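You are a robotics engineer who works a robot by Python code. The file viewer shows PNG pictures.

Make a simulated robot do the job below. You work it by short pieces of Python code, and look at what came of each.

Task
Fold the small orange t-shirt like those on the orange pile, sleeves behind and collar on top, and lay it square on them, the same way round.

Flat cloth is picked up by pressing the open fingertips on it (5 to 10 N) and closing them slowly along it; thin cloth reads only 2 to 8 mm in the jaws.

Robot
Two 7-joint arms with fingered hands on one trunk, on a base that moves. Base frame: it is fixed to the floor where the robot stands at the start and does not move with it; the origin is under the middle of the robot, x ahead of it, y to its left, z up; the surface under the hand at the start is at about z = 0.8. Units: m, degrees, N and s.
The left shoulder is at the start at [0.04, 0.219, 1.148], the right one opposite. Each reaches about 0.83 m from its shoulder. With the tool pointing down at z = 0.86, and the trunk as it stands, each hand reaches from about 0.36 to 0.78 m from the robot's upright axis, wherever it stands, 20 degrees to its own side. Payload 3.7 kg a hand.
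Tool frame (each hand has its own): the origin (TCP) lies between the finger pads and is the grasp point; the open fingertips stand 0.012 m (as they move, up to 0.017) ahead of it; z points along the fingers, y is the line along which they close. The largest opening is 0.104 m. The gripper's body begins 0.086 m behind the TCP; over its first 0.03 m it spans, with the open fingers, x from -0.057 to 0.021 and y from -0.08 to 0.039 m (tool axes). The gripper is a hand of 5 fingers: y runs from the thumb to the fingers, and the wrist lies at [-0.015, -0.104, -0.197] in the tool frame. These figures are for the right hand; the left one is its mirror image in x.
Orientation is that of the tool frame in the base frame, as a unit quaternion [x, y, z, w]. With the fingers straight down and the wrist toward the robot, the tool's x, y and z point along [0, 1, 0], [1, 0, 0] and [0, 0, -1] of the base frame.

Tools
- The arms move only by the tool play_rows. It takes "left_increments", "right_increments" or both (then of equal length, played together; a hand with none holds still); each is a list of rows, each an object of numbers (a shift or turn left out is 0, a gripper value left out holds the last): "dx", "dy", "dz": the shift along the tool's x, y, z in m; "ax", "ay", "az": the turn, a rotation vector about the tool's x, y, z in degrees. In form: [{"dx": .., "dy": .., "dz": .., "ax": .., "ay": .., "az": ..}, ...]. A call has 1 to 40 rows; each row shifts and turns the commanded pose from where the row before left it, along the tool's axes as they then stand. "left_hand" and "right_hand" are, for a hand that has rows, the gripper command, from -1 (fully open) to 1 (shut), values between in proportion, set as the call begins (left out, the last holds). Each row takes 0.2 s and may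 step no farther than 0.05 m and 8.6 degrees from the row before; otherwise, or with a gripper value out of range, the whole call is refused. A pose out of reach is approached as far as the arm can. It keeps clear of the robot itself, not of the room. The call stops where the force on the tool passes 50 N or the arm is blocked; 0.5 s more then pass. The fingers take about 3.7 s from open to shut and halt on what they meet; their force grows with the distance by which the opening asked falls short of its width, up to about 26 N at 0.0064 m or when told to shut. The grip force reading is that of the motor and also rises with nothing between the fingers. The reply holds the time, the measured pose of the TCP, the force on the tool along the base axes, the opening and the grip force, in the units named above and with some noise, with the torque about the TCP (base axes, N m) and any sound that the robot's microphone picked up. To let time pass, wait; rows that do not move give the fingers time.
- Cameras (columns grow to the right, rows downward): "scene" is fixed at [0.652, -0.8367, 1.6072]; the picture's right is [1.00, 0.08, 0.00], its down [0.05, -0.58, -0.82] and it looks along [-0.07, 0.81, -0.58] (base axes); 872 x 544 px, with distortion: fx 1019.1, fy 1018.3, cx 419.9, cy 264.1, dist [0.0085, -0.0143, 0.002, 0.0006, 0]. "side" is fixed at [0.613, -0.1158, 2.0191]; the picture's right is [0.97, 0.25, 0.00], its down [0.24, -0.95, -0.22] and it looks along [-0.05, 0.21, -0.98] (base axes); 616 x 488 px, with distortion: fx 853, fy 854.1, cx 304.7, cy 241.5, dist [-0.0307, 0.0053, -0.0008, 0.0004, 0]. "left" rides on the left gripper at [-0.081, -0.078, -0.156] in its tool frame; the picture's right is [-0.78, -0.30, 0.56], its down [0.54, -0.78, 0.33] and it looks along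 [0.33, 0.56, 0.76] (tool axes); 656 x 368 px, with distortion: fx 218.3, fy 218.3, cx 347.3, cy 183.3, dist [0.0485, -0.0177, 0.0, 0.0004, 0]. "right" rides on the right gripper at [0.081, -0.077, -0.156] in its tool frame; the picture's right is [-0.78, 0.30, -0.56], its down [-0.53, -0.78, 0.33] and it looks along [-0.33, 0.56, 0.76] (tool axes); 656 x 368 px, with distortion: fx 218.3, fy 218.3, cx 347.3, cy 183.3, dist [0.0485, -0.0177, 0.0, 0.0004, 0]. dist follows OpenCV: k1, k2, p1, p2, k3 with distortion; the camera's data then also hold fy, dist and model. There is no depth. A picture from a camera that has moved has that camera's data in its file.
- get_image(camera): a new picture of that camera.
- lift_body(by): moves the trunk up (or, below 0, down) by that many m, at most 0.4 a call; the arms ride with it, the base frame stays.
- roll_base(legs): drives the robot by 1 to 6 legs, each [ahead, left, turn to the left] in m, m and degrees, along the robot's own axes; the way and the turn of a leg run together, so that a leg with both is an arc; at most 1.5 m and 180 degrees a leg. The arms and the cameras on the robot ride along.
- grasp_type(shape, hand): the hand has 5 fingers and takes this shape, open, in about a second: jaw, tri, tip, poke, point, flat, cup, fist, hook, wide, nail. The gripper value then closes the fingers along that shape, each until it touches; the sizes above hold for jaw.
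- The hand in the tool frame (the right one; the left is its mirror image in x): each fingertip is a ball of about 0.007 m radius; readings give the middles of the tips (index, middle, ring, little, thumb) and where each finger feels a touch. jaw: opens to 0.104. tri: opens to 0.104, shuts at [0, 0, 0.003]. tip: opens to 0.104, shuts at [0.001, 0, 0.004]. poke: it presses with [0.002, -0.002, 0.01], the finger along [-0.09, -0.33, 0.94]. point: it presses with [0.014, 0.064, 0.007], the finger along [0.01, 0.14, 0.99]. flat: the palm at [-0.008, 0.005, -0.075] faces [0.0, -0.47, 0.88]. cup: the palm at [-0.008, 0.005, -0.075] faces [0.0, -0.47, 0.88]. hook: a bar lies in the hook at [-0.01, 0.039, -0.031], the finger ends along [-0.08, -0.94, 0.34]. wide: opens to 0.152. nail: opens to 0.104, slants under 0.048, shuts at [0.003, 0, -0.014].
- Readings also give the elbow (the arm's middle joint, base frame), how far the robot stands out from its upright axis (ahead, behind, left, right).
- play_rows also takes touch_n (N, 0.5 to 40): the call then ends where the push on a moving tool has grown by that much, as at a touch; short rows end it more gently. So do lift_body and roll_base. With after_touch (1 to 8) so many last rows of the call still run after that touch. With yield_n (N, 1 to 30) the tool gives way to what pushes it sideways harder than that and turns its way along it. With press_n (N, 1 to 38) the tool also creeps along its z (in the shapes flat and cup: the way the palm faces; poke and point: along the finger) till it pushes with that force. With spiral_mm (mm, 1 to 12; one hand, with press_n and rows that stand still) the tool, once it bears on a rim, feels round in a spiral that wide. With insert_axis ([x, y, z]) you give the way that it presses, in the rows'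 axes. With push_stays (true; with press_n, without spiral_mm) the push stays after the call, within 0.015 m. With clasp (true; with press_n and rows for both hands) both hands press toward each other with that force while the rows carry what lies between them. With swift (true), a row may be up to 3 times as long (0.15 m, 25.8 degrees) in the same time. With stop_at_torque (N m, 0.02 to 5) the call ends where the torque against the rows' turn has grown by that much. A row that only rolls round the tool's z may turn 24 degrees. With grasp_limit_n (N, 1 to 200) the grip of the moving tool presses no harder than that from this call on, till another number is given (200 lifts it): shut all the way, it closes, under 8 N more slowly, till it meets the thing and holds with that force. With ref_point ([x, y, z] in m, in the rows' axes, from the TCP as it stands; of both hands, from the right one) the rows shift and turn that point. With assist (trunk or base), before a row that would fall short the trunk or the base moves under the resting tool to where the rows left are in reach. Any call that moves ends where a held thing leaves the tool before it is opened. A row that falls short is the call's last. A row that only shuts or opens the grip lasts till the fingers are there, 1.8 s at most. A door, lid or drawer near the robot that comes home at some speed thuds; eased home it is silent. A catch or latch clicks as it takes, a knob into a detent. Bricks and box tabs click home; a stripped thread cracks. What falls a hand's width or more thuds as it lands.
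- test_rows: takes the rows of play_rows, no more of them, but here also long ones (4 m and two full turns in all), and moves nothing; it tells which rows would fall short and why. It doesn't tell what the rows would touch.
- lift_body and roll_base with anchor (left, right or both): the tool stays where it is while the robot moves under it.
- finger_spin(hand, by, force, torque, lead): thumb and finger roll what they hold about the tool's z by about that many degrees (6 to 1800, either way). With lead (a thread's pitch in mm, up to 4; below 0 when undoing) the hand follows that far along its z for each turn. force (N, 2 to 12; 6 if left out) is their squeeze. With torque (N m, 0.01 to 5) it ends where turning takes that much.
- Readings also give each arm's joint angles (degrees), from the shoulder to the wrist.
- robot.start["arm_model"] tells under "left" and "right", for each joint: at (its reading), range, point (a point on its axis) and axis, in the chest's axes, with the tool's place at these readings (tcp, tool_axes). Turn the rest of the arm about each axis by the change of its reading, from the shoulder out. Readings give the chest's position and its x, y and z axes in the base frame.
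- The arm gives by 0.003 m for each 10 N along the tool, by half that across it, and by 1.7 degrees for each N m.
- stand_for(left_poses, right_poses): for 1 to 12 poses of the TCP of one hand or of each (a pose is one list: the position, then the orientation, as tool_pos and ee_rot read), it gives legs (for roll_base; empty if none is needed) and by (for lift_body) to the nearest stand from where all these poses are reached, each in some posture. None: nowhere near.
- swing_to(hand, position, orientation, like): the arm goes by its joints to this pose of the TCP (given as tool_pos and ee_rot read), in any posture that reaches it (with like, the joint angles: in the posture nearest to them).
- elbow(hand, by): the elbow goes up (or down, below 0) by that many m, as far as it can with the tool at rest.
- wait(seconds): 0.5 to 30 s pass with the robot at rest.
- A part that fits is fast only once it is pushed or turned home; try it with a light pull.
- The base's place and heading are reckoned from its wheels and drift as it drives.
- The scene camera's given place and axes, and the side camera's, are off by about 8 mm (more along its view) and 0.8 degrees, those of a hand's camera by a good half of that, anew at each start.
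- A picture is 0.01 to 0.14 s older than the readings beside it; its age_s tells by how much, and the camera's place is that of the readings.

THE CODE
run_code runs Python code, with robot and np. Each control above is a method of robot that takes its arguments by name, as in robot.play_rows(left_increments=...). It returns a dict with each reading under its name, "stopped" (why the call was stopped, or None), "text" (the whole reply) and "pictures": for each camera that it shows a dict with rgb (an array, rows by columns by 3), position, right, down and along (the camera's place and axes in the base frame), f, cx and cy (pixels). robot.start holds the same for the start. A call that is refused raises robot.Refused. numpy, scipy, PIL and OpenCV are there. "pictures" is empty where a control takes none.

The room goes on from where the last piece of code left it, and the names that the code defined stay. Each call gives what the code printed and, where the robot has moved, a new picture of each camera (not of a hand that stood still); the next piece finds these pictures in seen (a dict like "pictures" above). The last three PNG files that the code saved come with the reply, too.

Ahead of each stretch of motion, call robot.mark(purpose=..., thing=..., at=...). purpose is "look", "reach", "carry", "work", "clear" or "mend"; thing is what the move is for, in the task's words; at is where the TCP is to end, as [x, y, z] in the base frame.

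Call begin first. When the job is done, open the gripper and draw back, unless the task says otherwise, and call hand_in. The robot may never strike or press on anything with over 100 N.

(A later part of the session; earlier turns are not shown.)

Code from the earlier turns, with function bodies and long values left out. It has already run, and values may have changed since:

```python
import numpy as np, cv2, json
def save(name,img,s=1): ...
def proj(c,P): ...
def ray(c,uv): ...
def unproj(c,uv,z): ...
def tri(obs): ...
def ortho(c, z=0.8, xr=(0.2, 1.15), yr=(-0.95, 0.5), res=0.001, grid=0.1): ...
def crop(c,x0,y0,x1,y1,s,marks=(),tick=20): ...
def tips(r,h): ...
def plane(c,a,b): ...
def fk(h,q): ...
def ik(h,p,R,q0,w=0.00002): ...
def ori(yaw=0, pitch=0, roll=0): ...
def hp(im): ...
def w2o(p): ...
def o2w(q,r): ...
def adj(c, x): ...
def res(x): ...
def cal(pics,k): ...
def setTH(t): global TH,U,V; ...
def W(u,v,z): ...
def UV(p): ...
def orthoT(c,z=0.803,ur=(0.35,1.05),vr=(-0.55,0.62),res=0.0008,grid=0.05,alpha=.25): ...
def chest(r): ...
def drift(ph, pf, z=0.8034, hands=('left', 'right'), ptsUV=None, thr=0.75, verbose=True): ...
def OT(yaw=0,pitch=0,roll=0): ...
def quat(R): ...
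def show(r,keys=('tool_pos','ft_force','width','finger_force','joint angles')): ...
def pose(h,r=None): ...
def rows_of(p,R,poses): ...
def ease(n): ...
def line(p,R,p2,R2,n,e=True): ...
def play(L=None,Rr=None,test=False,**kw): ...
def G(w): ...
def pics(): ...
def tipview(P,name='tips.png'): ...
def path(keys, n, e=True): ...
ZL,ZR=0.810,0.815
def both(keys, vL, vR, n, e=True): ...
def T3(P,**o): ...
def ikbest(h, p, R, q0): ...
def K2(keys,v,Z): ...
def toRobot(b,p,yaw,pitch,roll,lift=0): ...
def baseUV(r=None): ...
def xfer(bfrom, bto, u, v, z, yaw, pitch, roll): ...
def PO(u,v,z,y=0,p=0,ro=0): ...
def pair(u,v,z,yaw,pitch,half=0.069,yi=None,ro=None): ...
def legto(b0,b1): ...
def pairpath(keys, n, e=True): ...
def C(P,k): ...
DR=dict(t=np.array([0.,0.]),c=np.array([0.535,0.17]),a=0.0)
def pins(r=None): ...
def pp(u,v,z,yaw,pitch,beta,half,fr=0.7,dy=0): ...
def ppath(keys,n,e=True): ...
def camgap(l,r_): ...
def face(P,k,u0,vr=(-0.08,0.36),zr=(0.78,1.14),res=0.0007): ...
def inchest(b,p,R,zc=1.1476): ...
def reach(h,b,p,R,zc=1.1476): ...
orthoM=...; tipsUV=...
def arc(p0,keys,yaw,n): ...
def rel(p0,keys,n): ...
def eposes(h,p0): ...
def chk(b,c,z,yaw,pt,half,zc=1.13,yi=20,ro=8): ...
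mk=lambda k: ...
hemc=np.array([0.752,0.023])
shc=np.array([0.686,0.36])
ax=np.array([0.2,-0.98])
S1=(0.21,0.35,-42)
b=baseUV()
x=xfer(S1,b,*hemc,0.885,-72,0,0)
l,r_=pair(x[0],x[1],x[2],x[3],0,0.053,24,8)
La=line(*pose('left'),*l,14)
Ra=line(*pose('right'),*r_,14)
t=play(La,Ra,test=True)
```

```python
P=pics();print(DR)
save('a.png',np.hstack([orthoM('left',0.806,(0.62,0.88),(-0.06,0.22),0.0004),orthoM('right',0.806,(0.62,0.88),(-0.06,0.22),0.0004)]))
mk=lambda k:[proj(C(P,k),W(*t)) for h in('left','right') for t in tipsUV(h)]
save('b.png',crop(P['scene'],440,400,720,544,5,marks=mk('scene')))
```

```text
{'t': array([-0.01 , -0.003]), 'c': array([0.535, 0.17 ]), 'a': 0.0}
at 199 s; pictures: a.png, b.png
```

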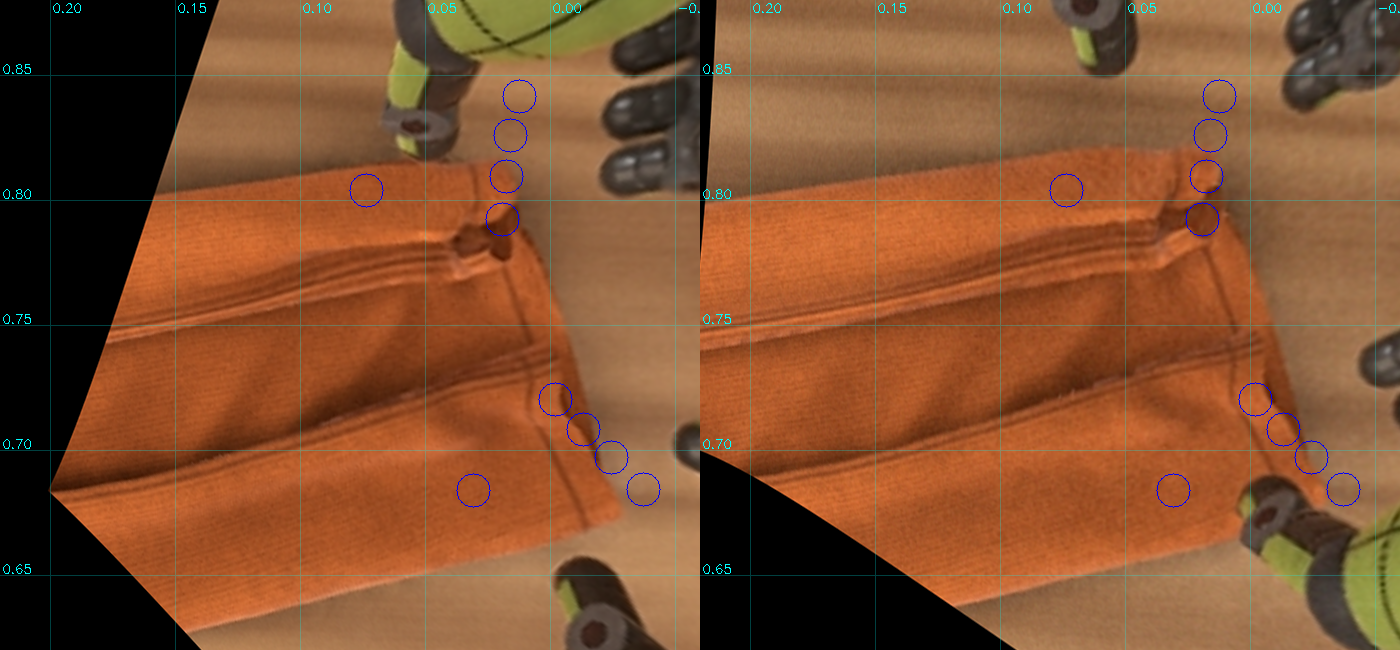

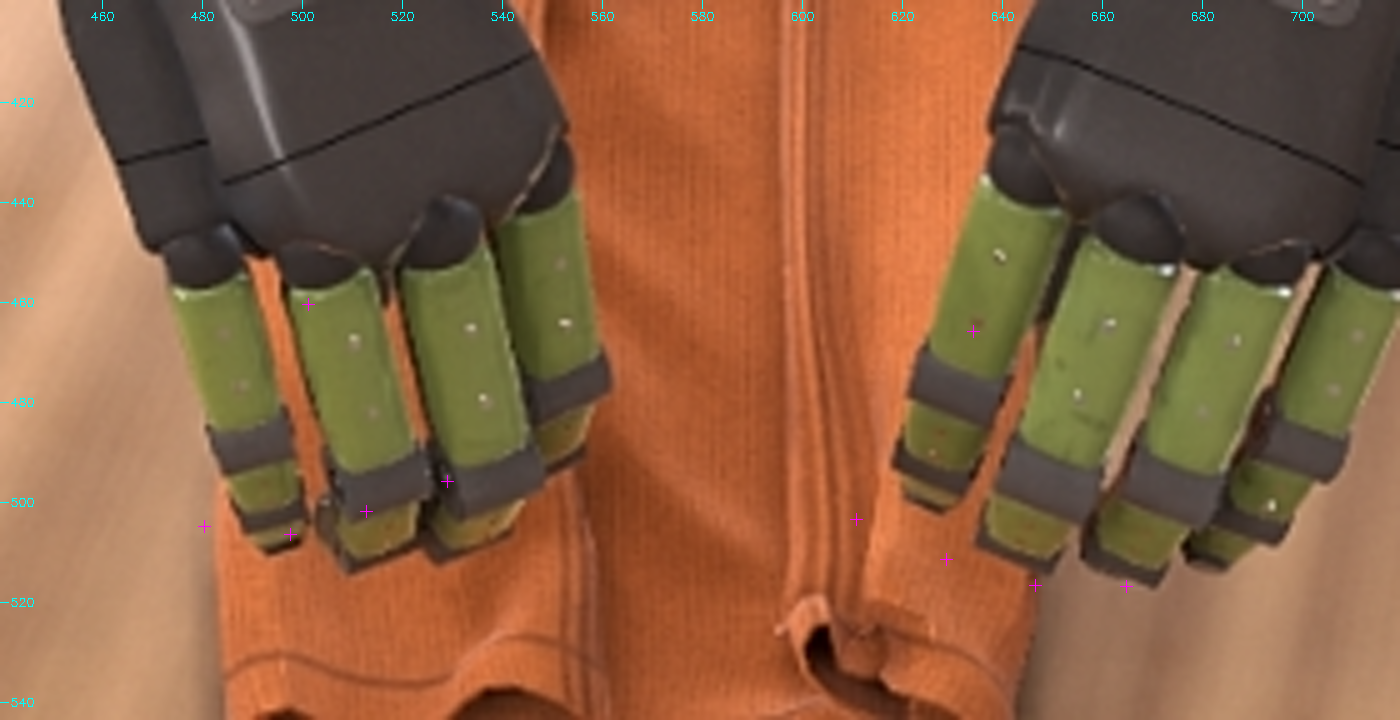

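```python
DR['t']=np.array([-0.023,-0.014]);DR['c']=np.array([0.75,0.02]);DR['a']=0.0
r=robot.lift_body(by=-0.04);show(r)
r=play(line(*pose('left'),W(0.789,0.034,ZL+0.010),OT(-98,0,-8),4),line(*pose('right'),W(0.692,-0.002,ZR+0.010),OT(-50,0,8),4))
P=pics()
save('a.png',np.hstack([orthoM('left',0.806,(0.62,0.88),(-0.06,0.22),0.0004),orthoM('right',0.806,(0.62,0.88),(-0.06,0.22),0.0004)]))
```

```text
t 200.4 stopped None
left uvz [0.8011 0.0452 0.8455] ypr [-95.8   0.5  -8. ] F [-0.4  0.4  0.1] w 0.0406 gf 0.0 q [71, 22, -59, 41, 92, -68, -44]
right uvz [0.6998 0.0104 0.8488] ypr [-48.   -0.    7.8] F [-0.1 -0.   0. ] w 0.0343 gf 0.1 q [71, 4, -77, 72, 35, -76, 77]
t 201.8 stopped None
left uvz [0.789  0.0335 0.8194] ypr [-97.6  -0.1  -8.1] F [-0.2 -0.5  0.6] w 0.0406 gf 0.0 q [70, 19, -59, 37, 91, -67, -47]
right uvz [ 0.692  -0.0021  0.8246] ypr [-50.    0.1   8.1] F [0.2 0.1 0.1] w 0.0343 gf 0.1 q [69, 5, -78, 72, 33, -75, 79]
at 202 s; pictures: scene, right, left, side, a.png
```

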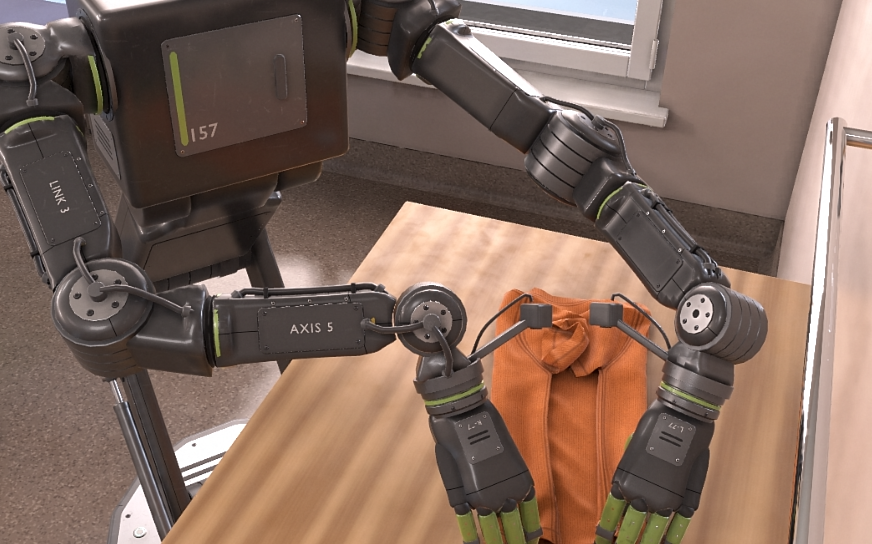

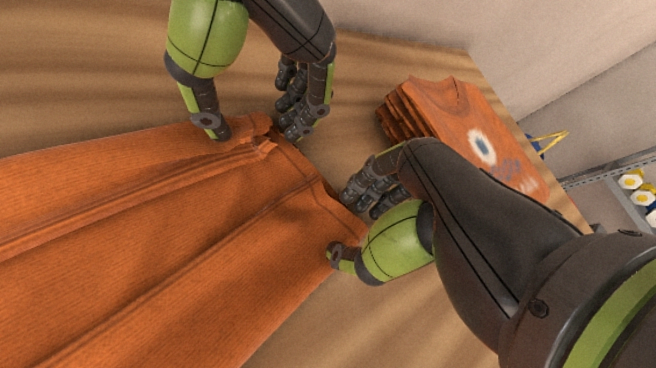

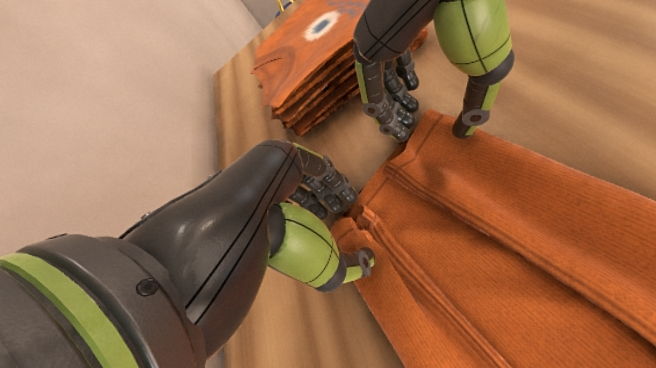

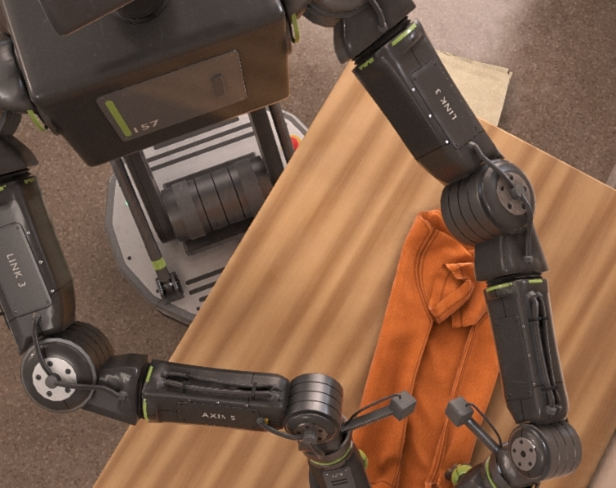

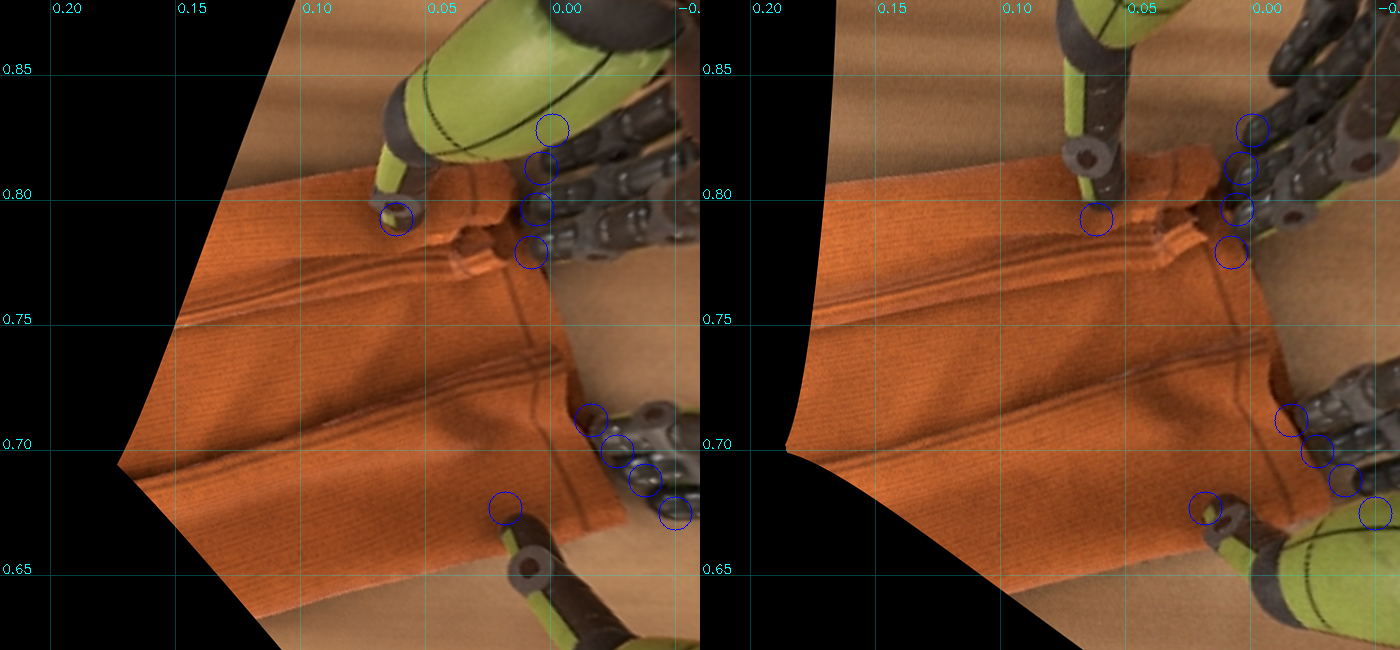

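```python
r=robot.play_rows(left_increments=[{}]*5,right_increments=[{}]*5,press_n=7);show(r)
r=robot.play_rows(left_increments=[{}]*8,right_increments=[{}]*8,press_n=7,left_hand=1,right_hand=1);show(r)
P=pics();tipview(P,'b.png')
save('a.png',orthoM('side',0.808,(0.50,0.90),(-0.05,0.52),0.0006))
```

```text
t 203.3 stopped None
left uvz [0.7876 0.0333 0.813 ] ypr [-97.7  -0.3  -7.9] F [0.9 0.4 5.6] w 0.041 gf 0.1 q [70, 18, -59, 35, 91, -67, -48]
right uvz [ 6.935e-01 -7.000e-04  8.170e-01] ypr [-49.8   0.1   8.3] F [-1.5 -0.7  8.8] w 0.0335 gf 0.0 q [68, 4, -78, 70, 32, -73, 78]
t 207.1 stopped None
left uvz [0.7865 0.0328 0.8135] ypr [-98.1   0.2  -7.9] F [ 0.5 -0.9  6.7] w 0.0 gf 26.2 q [69, 18, -58, 35, 91, -67, -49]
right uvz [6.936e-01 7.000e-04 8.167e-01] ypr [-49.8   0.1   8.4] F [-0.4  0.7  7.4] w 0.0 gf 25.9 q [68, 4, -78, 70, 32, -73, 79]
at 207 s; pictures: scene, right, left, side, b.png, a.png
```

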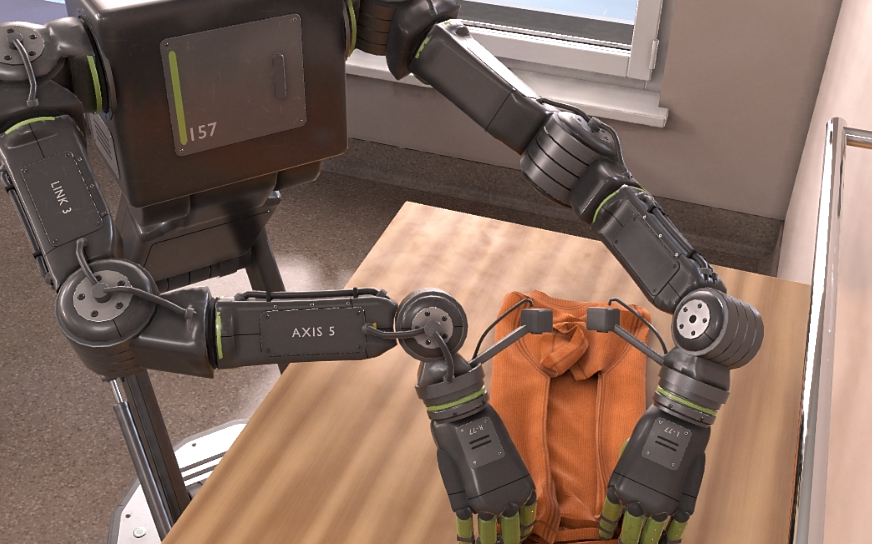

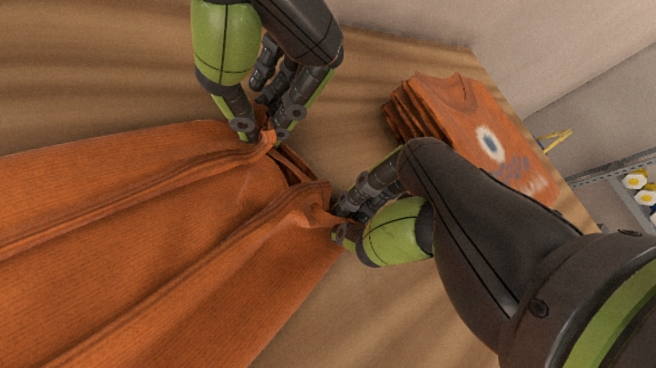

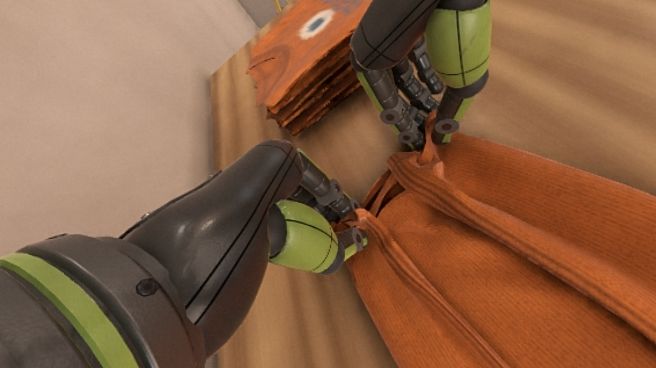

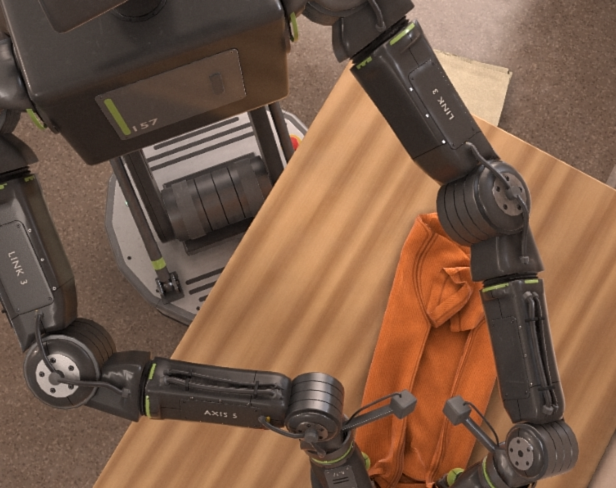

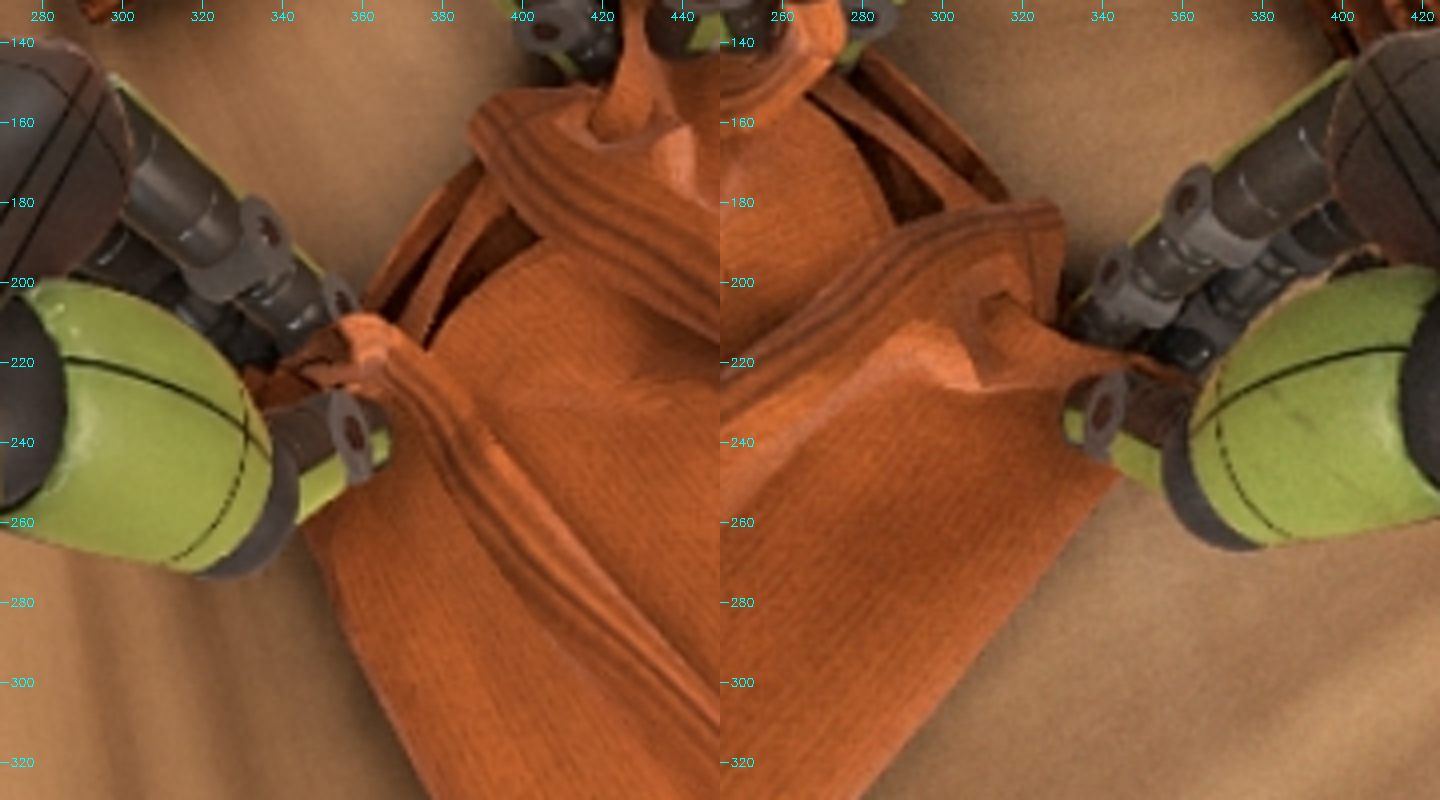

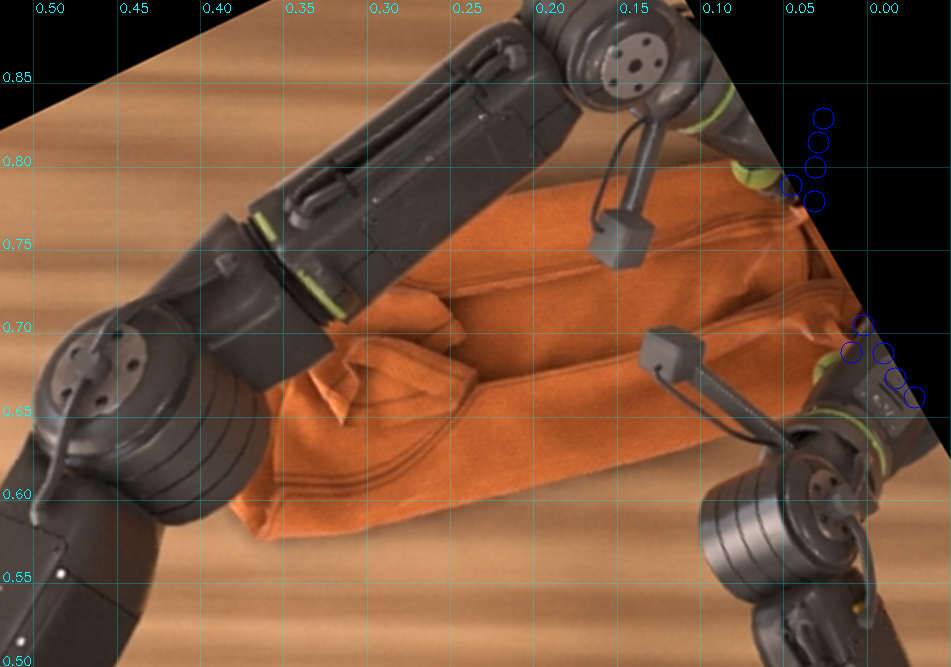

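```python
robot.mark(purpose='work',thing='small orange t-shirt: fold the hem up to the shoulders',at=W(0.672,0.349,0.84).tolist())
ax=np.array([0.2,-0.98]);nn=np.array([0.98,0.2])
l1=UV(pose('left')[0]);r1=UV(pose('right')[0])
La=path([(0,*l1,-98,0,-8),(0.35,*(l1[:2]-0.012*ax+0.002*nn),l1[2]+0.045,-98,2,-8),(1,*(l1[:2]-0.058*ax+0.007*nn),l1[2]+0.112,-99,8,-8)],10)
Ra=path([(0,*r1,-50,0,8),(0.35,*(r1[:2]-0.014*ax-0.002*nn),r1[2]+0.045,-50,2,8),(1,*(r1[:2]-0.066*ax-0.007*nn),r1[2]+0.112,-54,8,8)],10)
print(min(camgap(a,c) for a,c in zip(La,Ra)))
t=play(La,Ra,test=True)
if 'every row is in reach' in t['text']:
    r=play(La,Ra)
    P=pics();tipview(P,'b.png')
```

```text
0.06027801994624645
every row is in reach
left fingertips at the last pose, as now bent (base frame): [[0.771, -0.121, 0.918], [0.789, -0.127, 0.916], [0.803, -0.132, 0.917], [0.817, -0.138, 0.927], [0.782, -0.11, 0.916]]
right fingertips at the last pose, as now bent (base frame): [[0.677, -0.122, 0.921], [0.658, -0.128, 0.919], [0.641, -0.129, 0.92], [0.627, -0.135, 0.93], [0.665, -0.11, 0.92]]
t 209.5 stopped None
left uvz [0.7821 0.0928 0.9206] ypr [-98.7   7.7  -8. ] F [-1.7 -0.3  0. ] w 0.0 gf 25.7 q [68, 37, -53, 66, 96, -71, -36]
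right uvz [0.6745 0.0639 0.924 ] ypr [-54.1   8.    7.2] F [2.  0.6 0.2] w 0.0 gf 26.2 q [75, 1, -77, 87, 28, -96, 90]
at 210 s; pictures: scene, right, left, side, b.png
```

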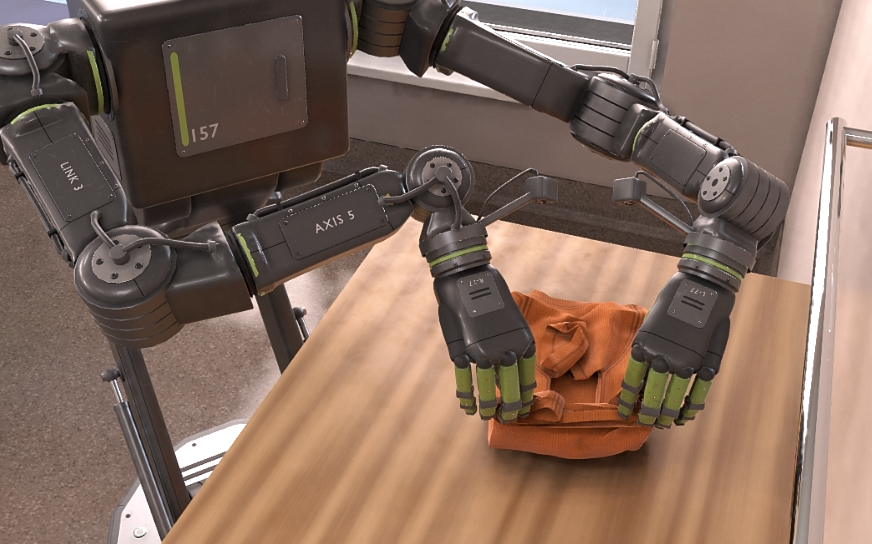

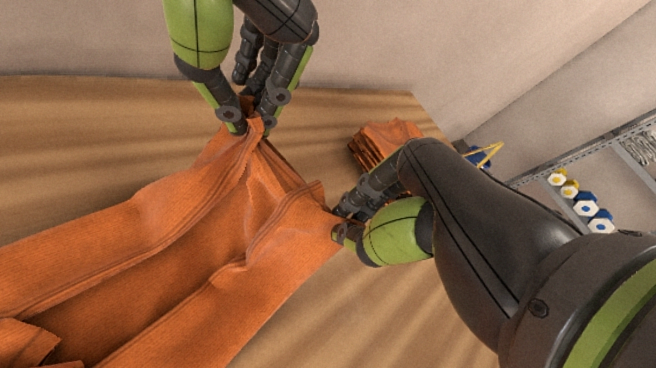

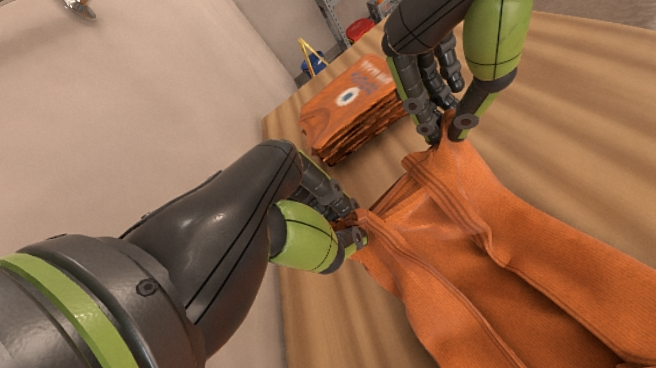

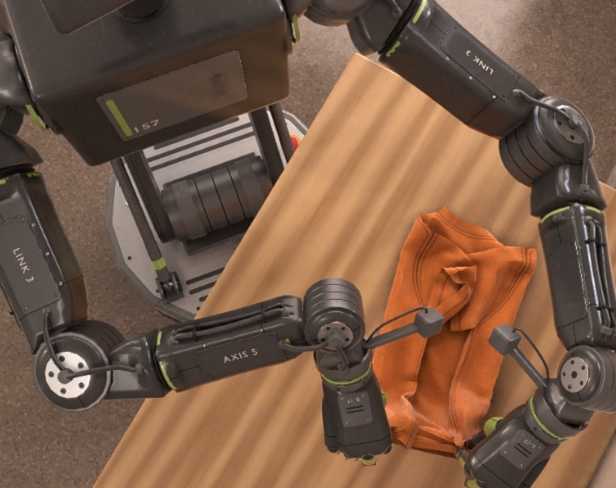

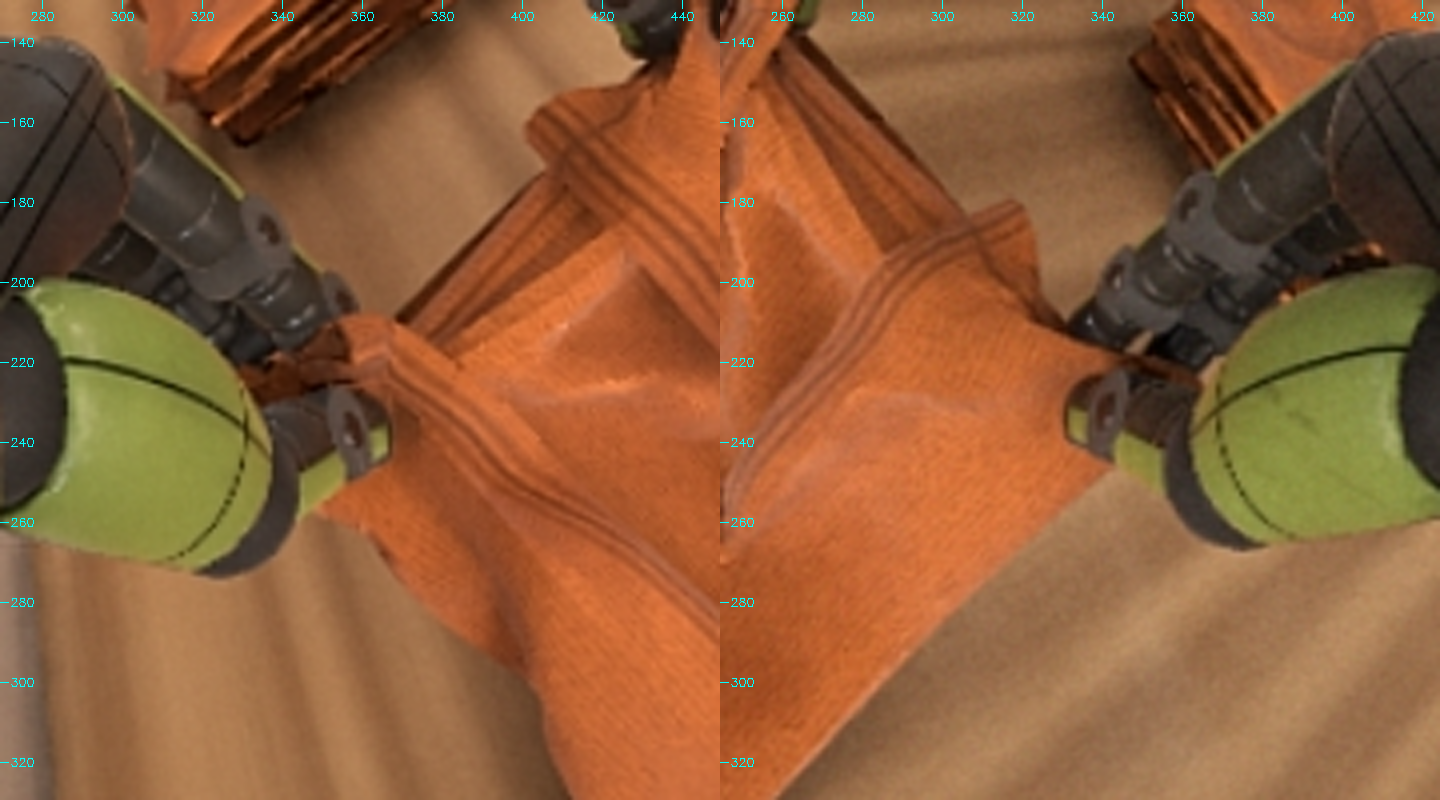

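```python
b=baseUV();S2=(b[0]-0.215*ax[0],b[1]-0.215*ax[1],b[2])
r=robot.roll_base(legs=[legto(b,S2)]);show(r);print(baseUV())
P=pics()
save('a.png',np.hstack([orthoM('left',0.808,(0.53,0.83),(0.15,0.47),0.0005),orthoM('right',0.808,(0.53,0.83),(0.15,0.47),0.0005)]))
save('b.png',orthoM('side',0.808,(0.50,0.90),(0.05,0.52),0.0006))
```

```text
t 211.8 stopped None
left uvz [0.74   0.3009 0.9206] ypr [-98.9   7.7  -8. ] F [-1.9 -0.4  0.4] w 0.0 gf 26.0 q [68, 37, -53, 66, 96, -71, -36]
right uvz [0.6323 0.2731 0.9236] ypr [-54.3   8.    7.3] F [1.5 0.4 0.1] w 0.0 gf 26.2 q [75, 1, -77, 87, 28, -96, 90]
[  0.16563586   0.56387203 -41.6       ]
at 212 s; pictures: scene, right, left, side, a.png, b.png
```

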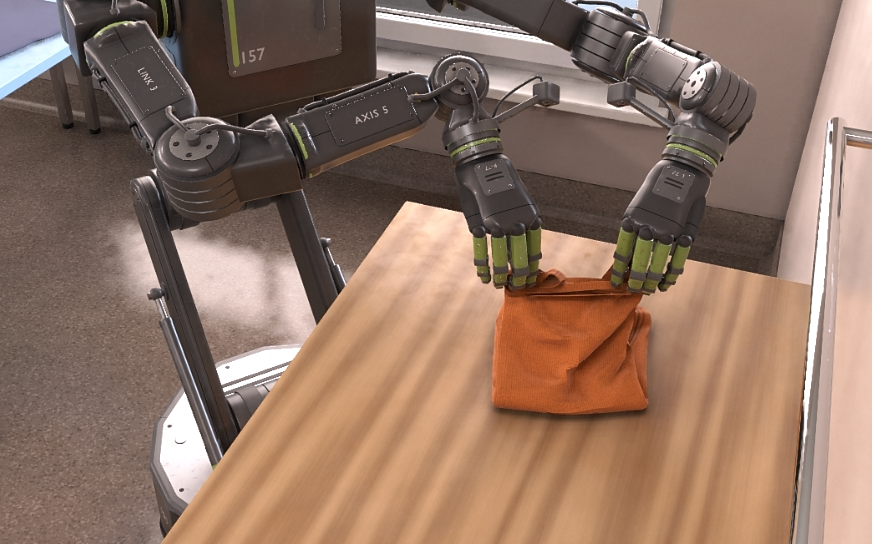

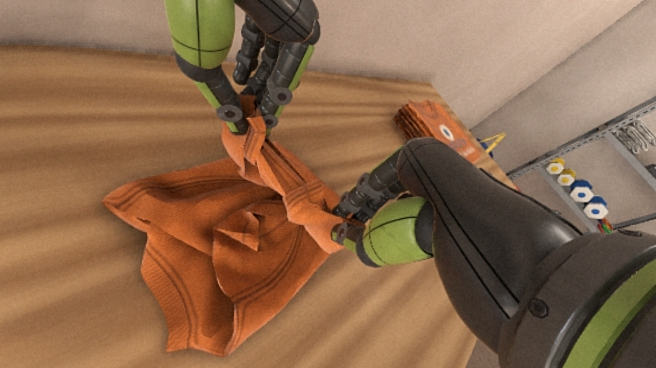

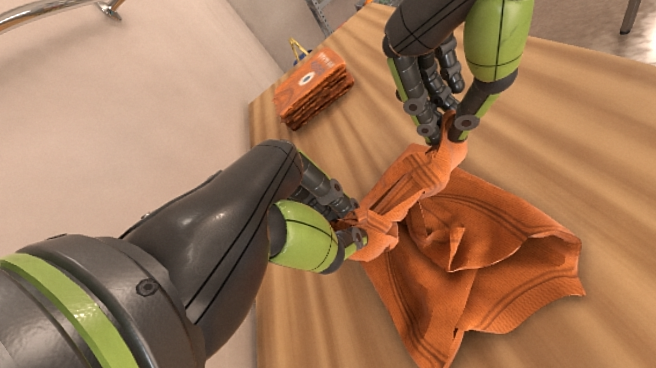

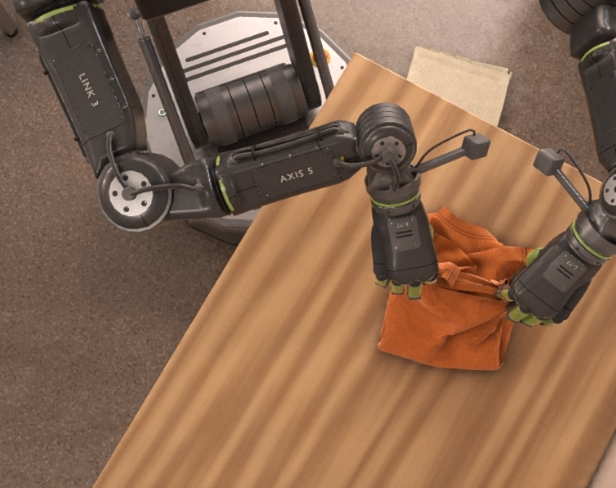

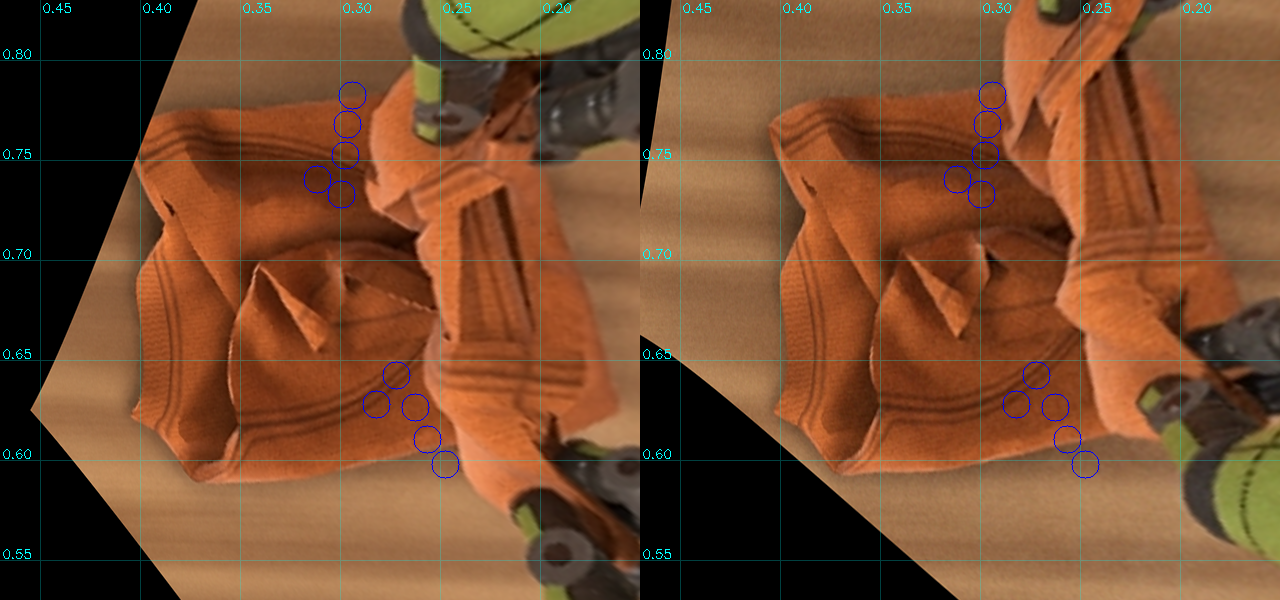

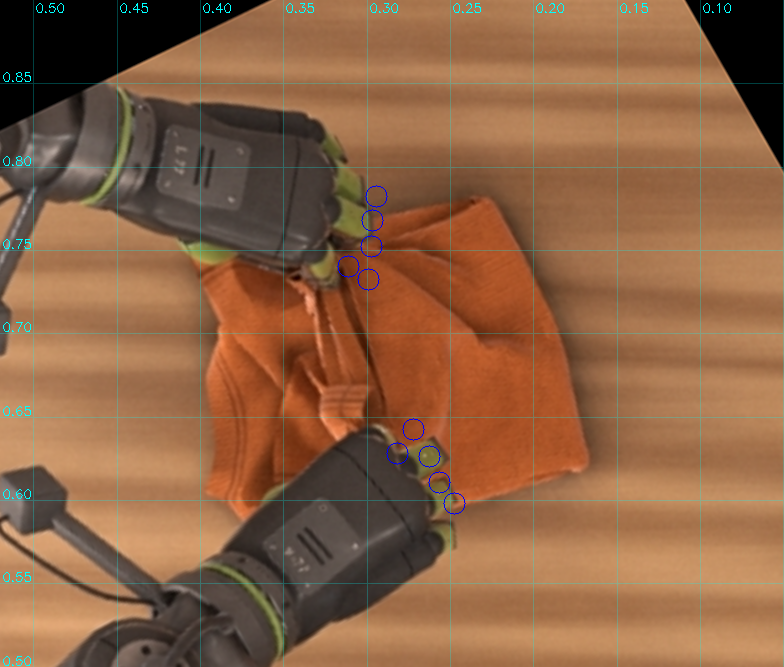

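```python
DR['t']=np.array([-0.004,-0.010]);DR['c']=np.array([0.68,0.39])
l1=UV(pose('left')[0]);r1=UV(pose('right')[0])
La=path([(0,*l1,-99,8,-8),(0.5,0.742,0.324,0.878,-101,16,-8),(1,0.743,0.341,0.836,-102,22,-8)],9)
Ra=path([(0,*r1,-54,8,7.5),(0.5,0.632,0.315,0.888,-59,16,8),(1,0.633,0.339,0.841,-62,22,8)],9)
print(min(camgap(a,c) for a,c in zip(La,Ra)))
t=play(La,Ra,test=True)
if 'every row is in reach' in t['text']:
    r=play(La,Ra)
    P=pics();tipview(P,'b.png')
    save('a.png',orthoM('side',0.812,(0.50,0.90),(0.05,0.52),0.0006))
```

```text
0.08510121733663797
every row is in reach
left fingertips at the last pose, as now bent (base frame): [[0.799, 0.13, 0.835], [0.816, 0.122, 0.831], [0.831, 0.116, 0.833], [0.846, 0.111, 0.842], [0.81, 0.139, 0.83]]
right fingertips at the last pose, as now bent (base frame): [[0.71, 0.152, 0.84], [0.691, 0.148, 0.838], [0.674, 0.15, 0.838], [0.659, 0.149, 0.847], [0.701, 0.166, 0.835]]
t 214.1 stopped None
left uvz [0.7433 0.3415 0.8367] ypr [-102.1   21.9   -7.9] F [-0.9  0.   0.8] w 0.0 gf 26.1 q [49, 41, -42, 66, 109, -64, -61]
right uvz [0.6331 0.3391 0.8412] ypr [-61.8  21.7   7.9] F [ 1.2 -0.2  0.5] w 0.0 gf 25.8 q [68, -12, -95, 80, 11, -102, 110]
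at 214 s; pictures: scene, right, left, side, b.png, a.png
```

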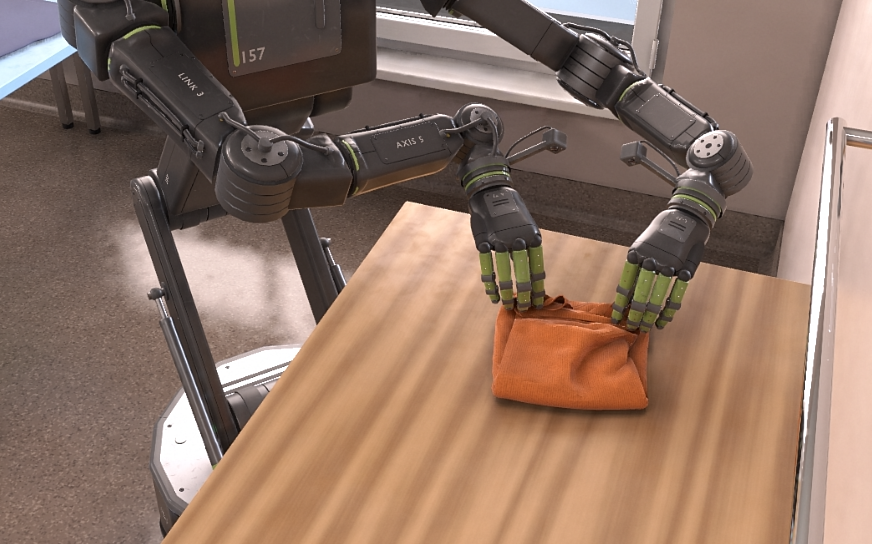

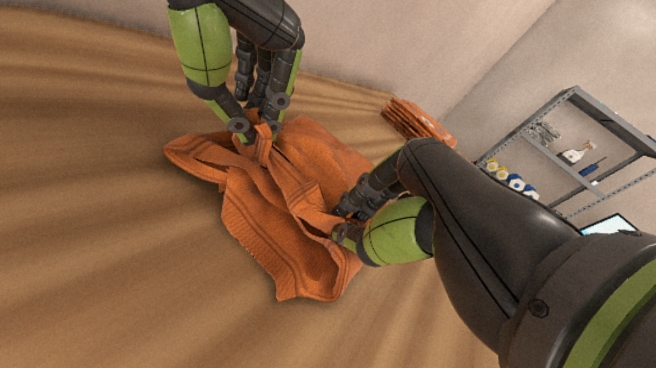

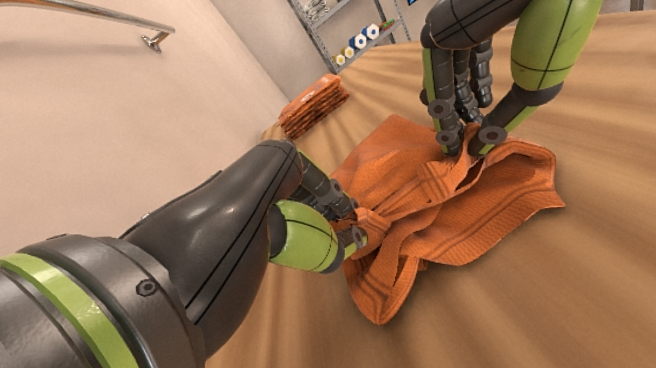

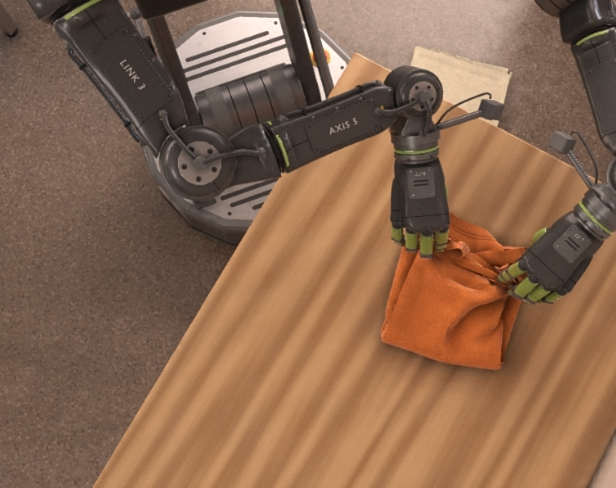

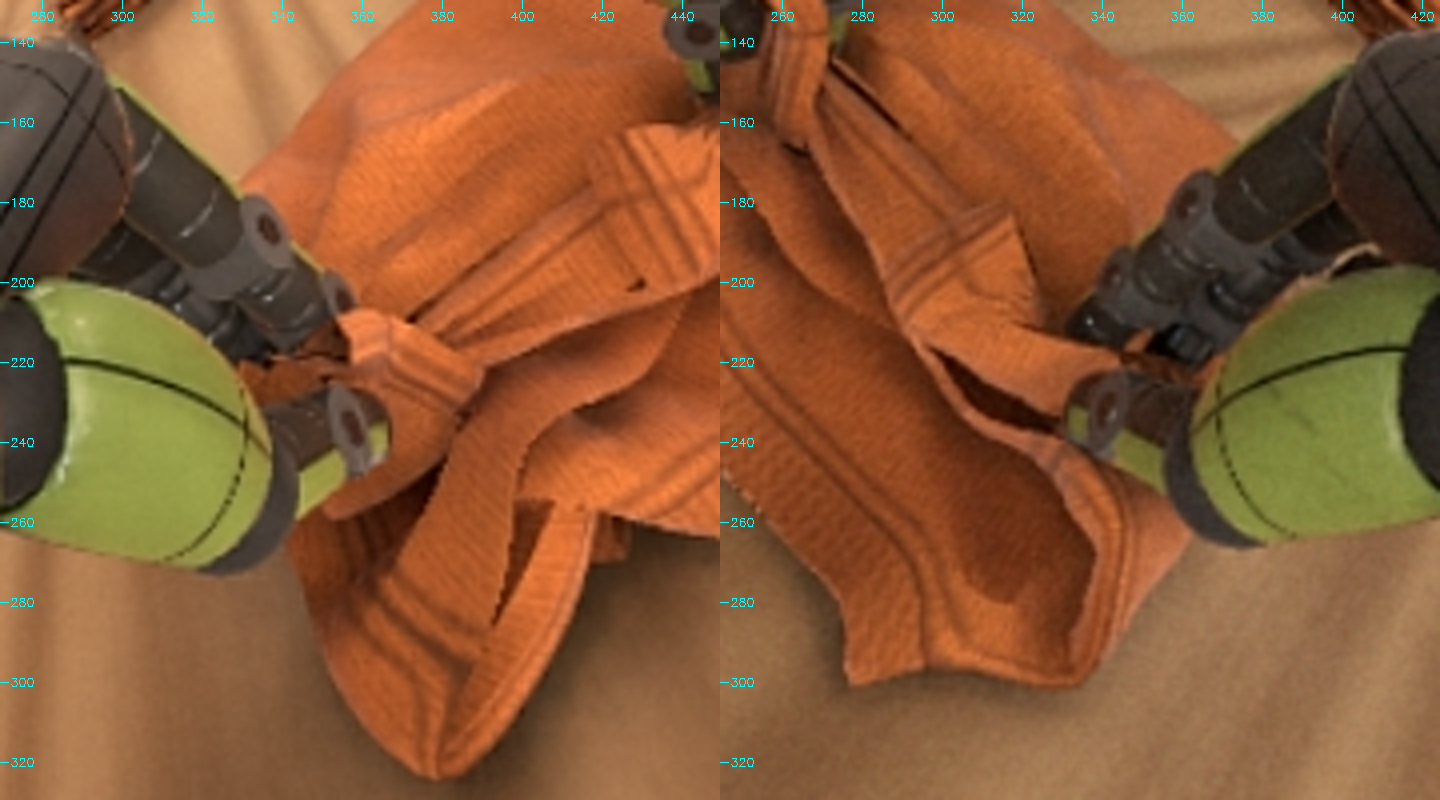

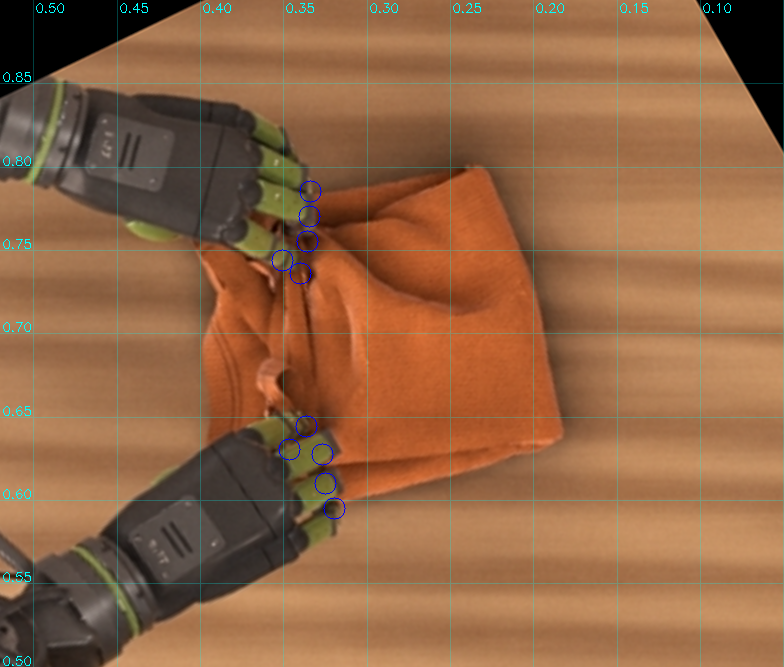

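```python
l1=UV(pose('left')[0]);r1=UV(pose('right')[0])
def rel2(p0,yaws,roll,keys,n): return path([(s,*(p0[:2]-d*ax),p0[2]+h,yaws[0]+(yaws[1]-yaws[0])*s,pt,roll) for s,d,h,pt in keys],n,False)
La=rel2(l1,(-102,-96),-8,[(0,0,0,22),(0.4,0.006,0.003,10),(0.7,0.03,0.004,-4),(1,0.06,0.008,-10)],12)
Ra=rel2(r1,(-62,-60),8,[(0,0,0,22),(0.4,0.004,0.003,10),(0.7,0.024,0.004,-4),(1,0.05,0.008,-10)],12)
print(min(camgap(a,c) for a,c in zip(La,Ra)))
t=play(La,Ra,test=True)
```

```text
0.02978538289172744
every row is in reach
left fingertips at the last pose, as now bent (base frame): [[0.804, 0.19, 0.841], [0.822, 0.185, 0.838], [0.837, 0.18, 0.84], [0.851, 0.172, 0.85], [0.814, 0.201, 0.843]]
right fingertips at the last pose, as now bent (base frame): [[0.713, 0.203, 0.844], [0.695, 0.2, 0.841], [0.677, 0.201, 0.845], [0.663, 0.194, 0.854], [0.704, 0.217, 0.847]]
at 214 s; pictures: scene, side
```

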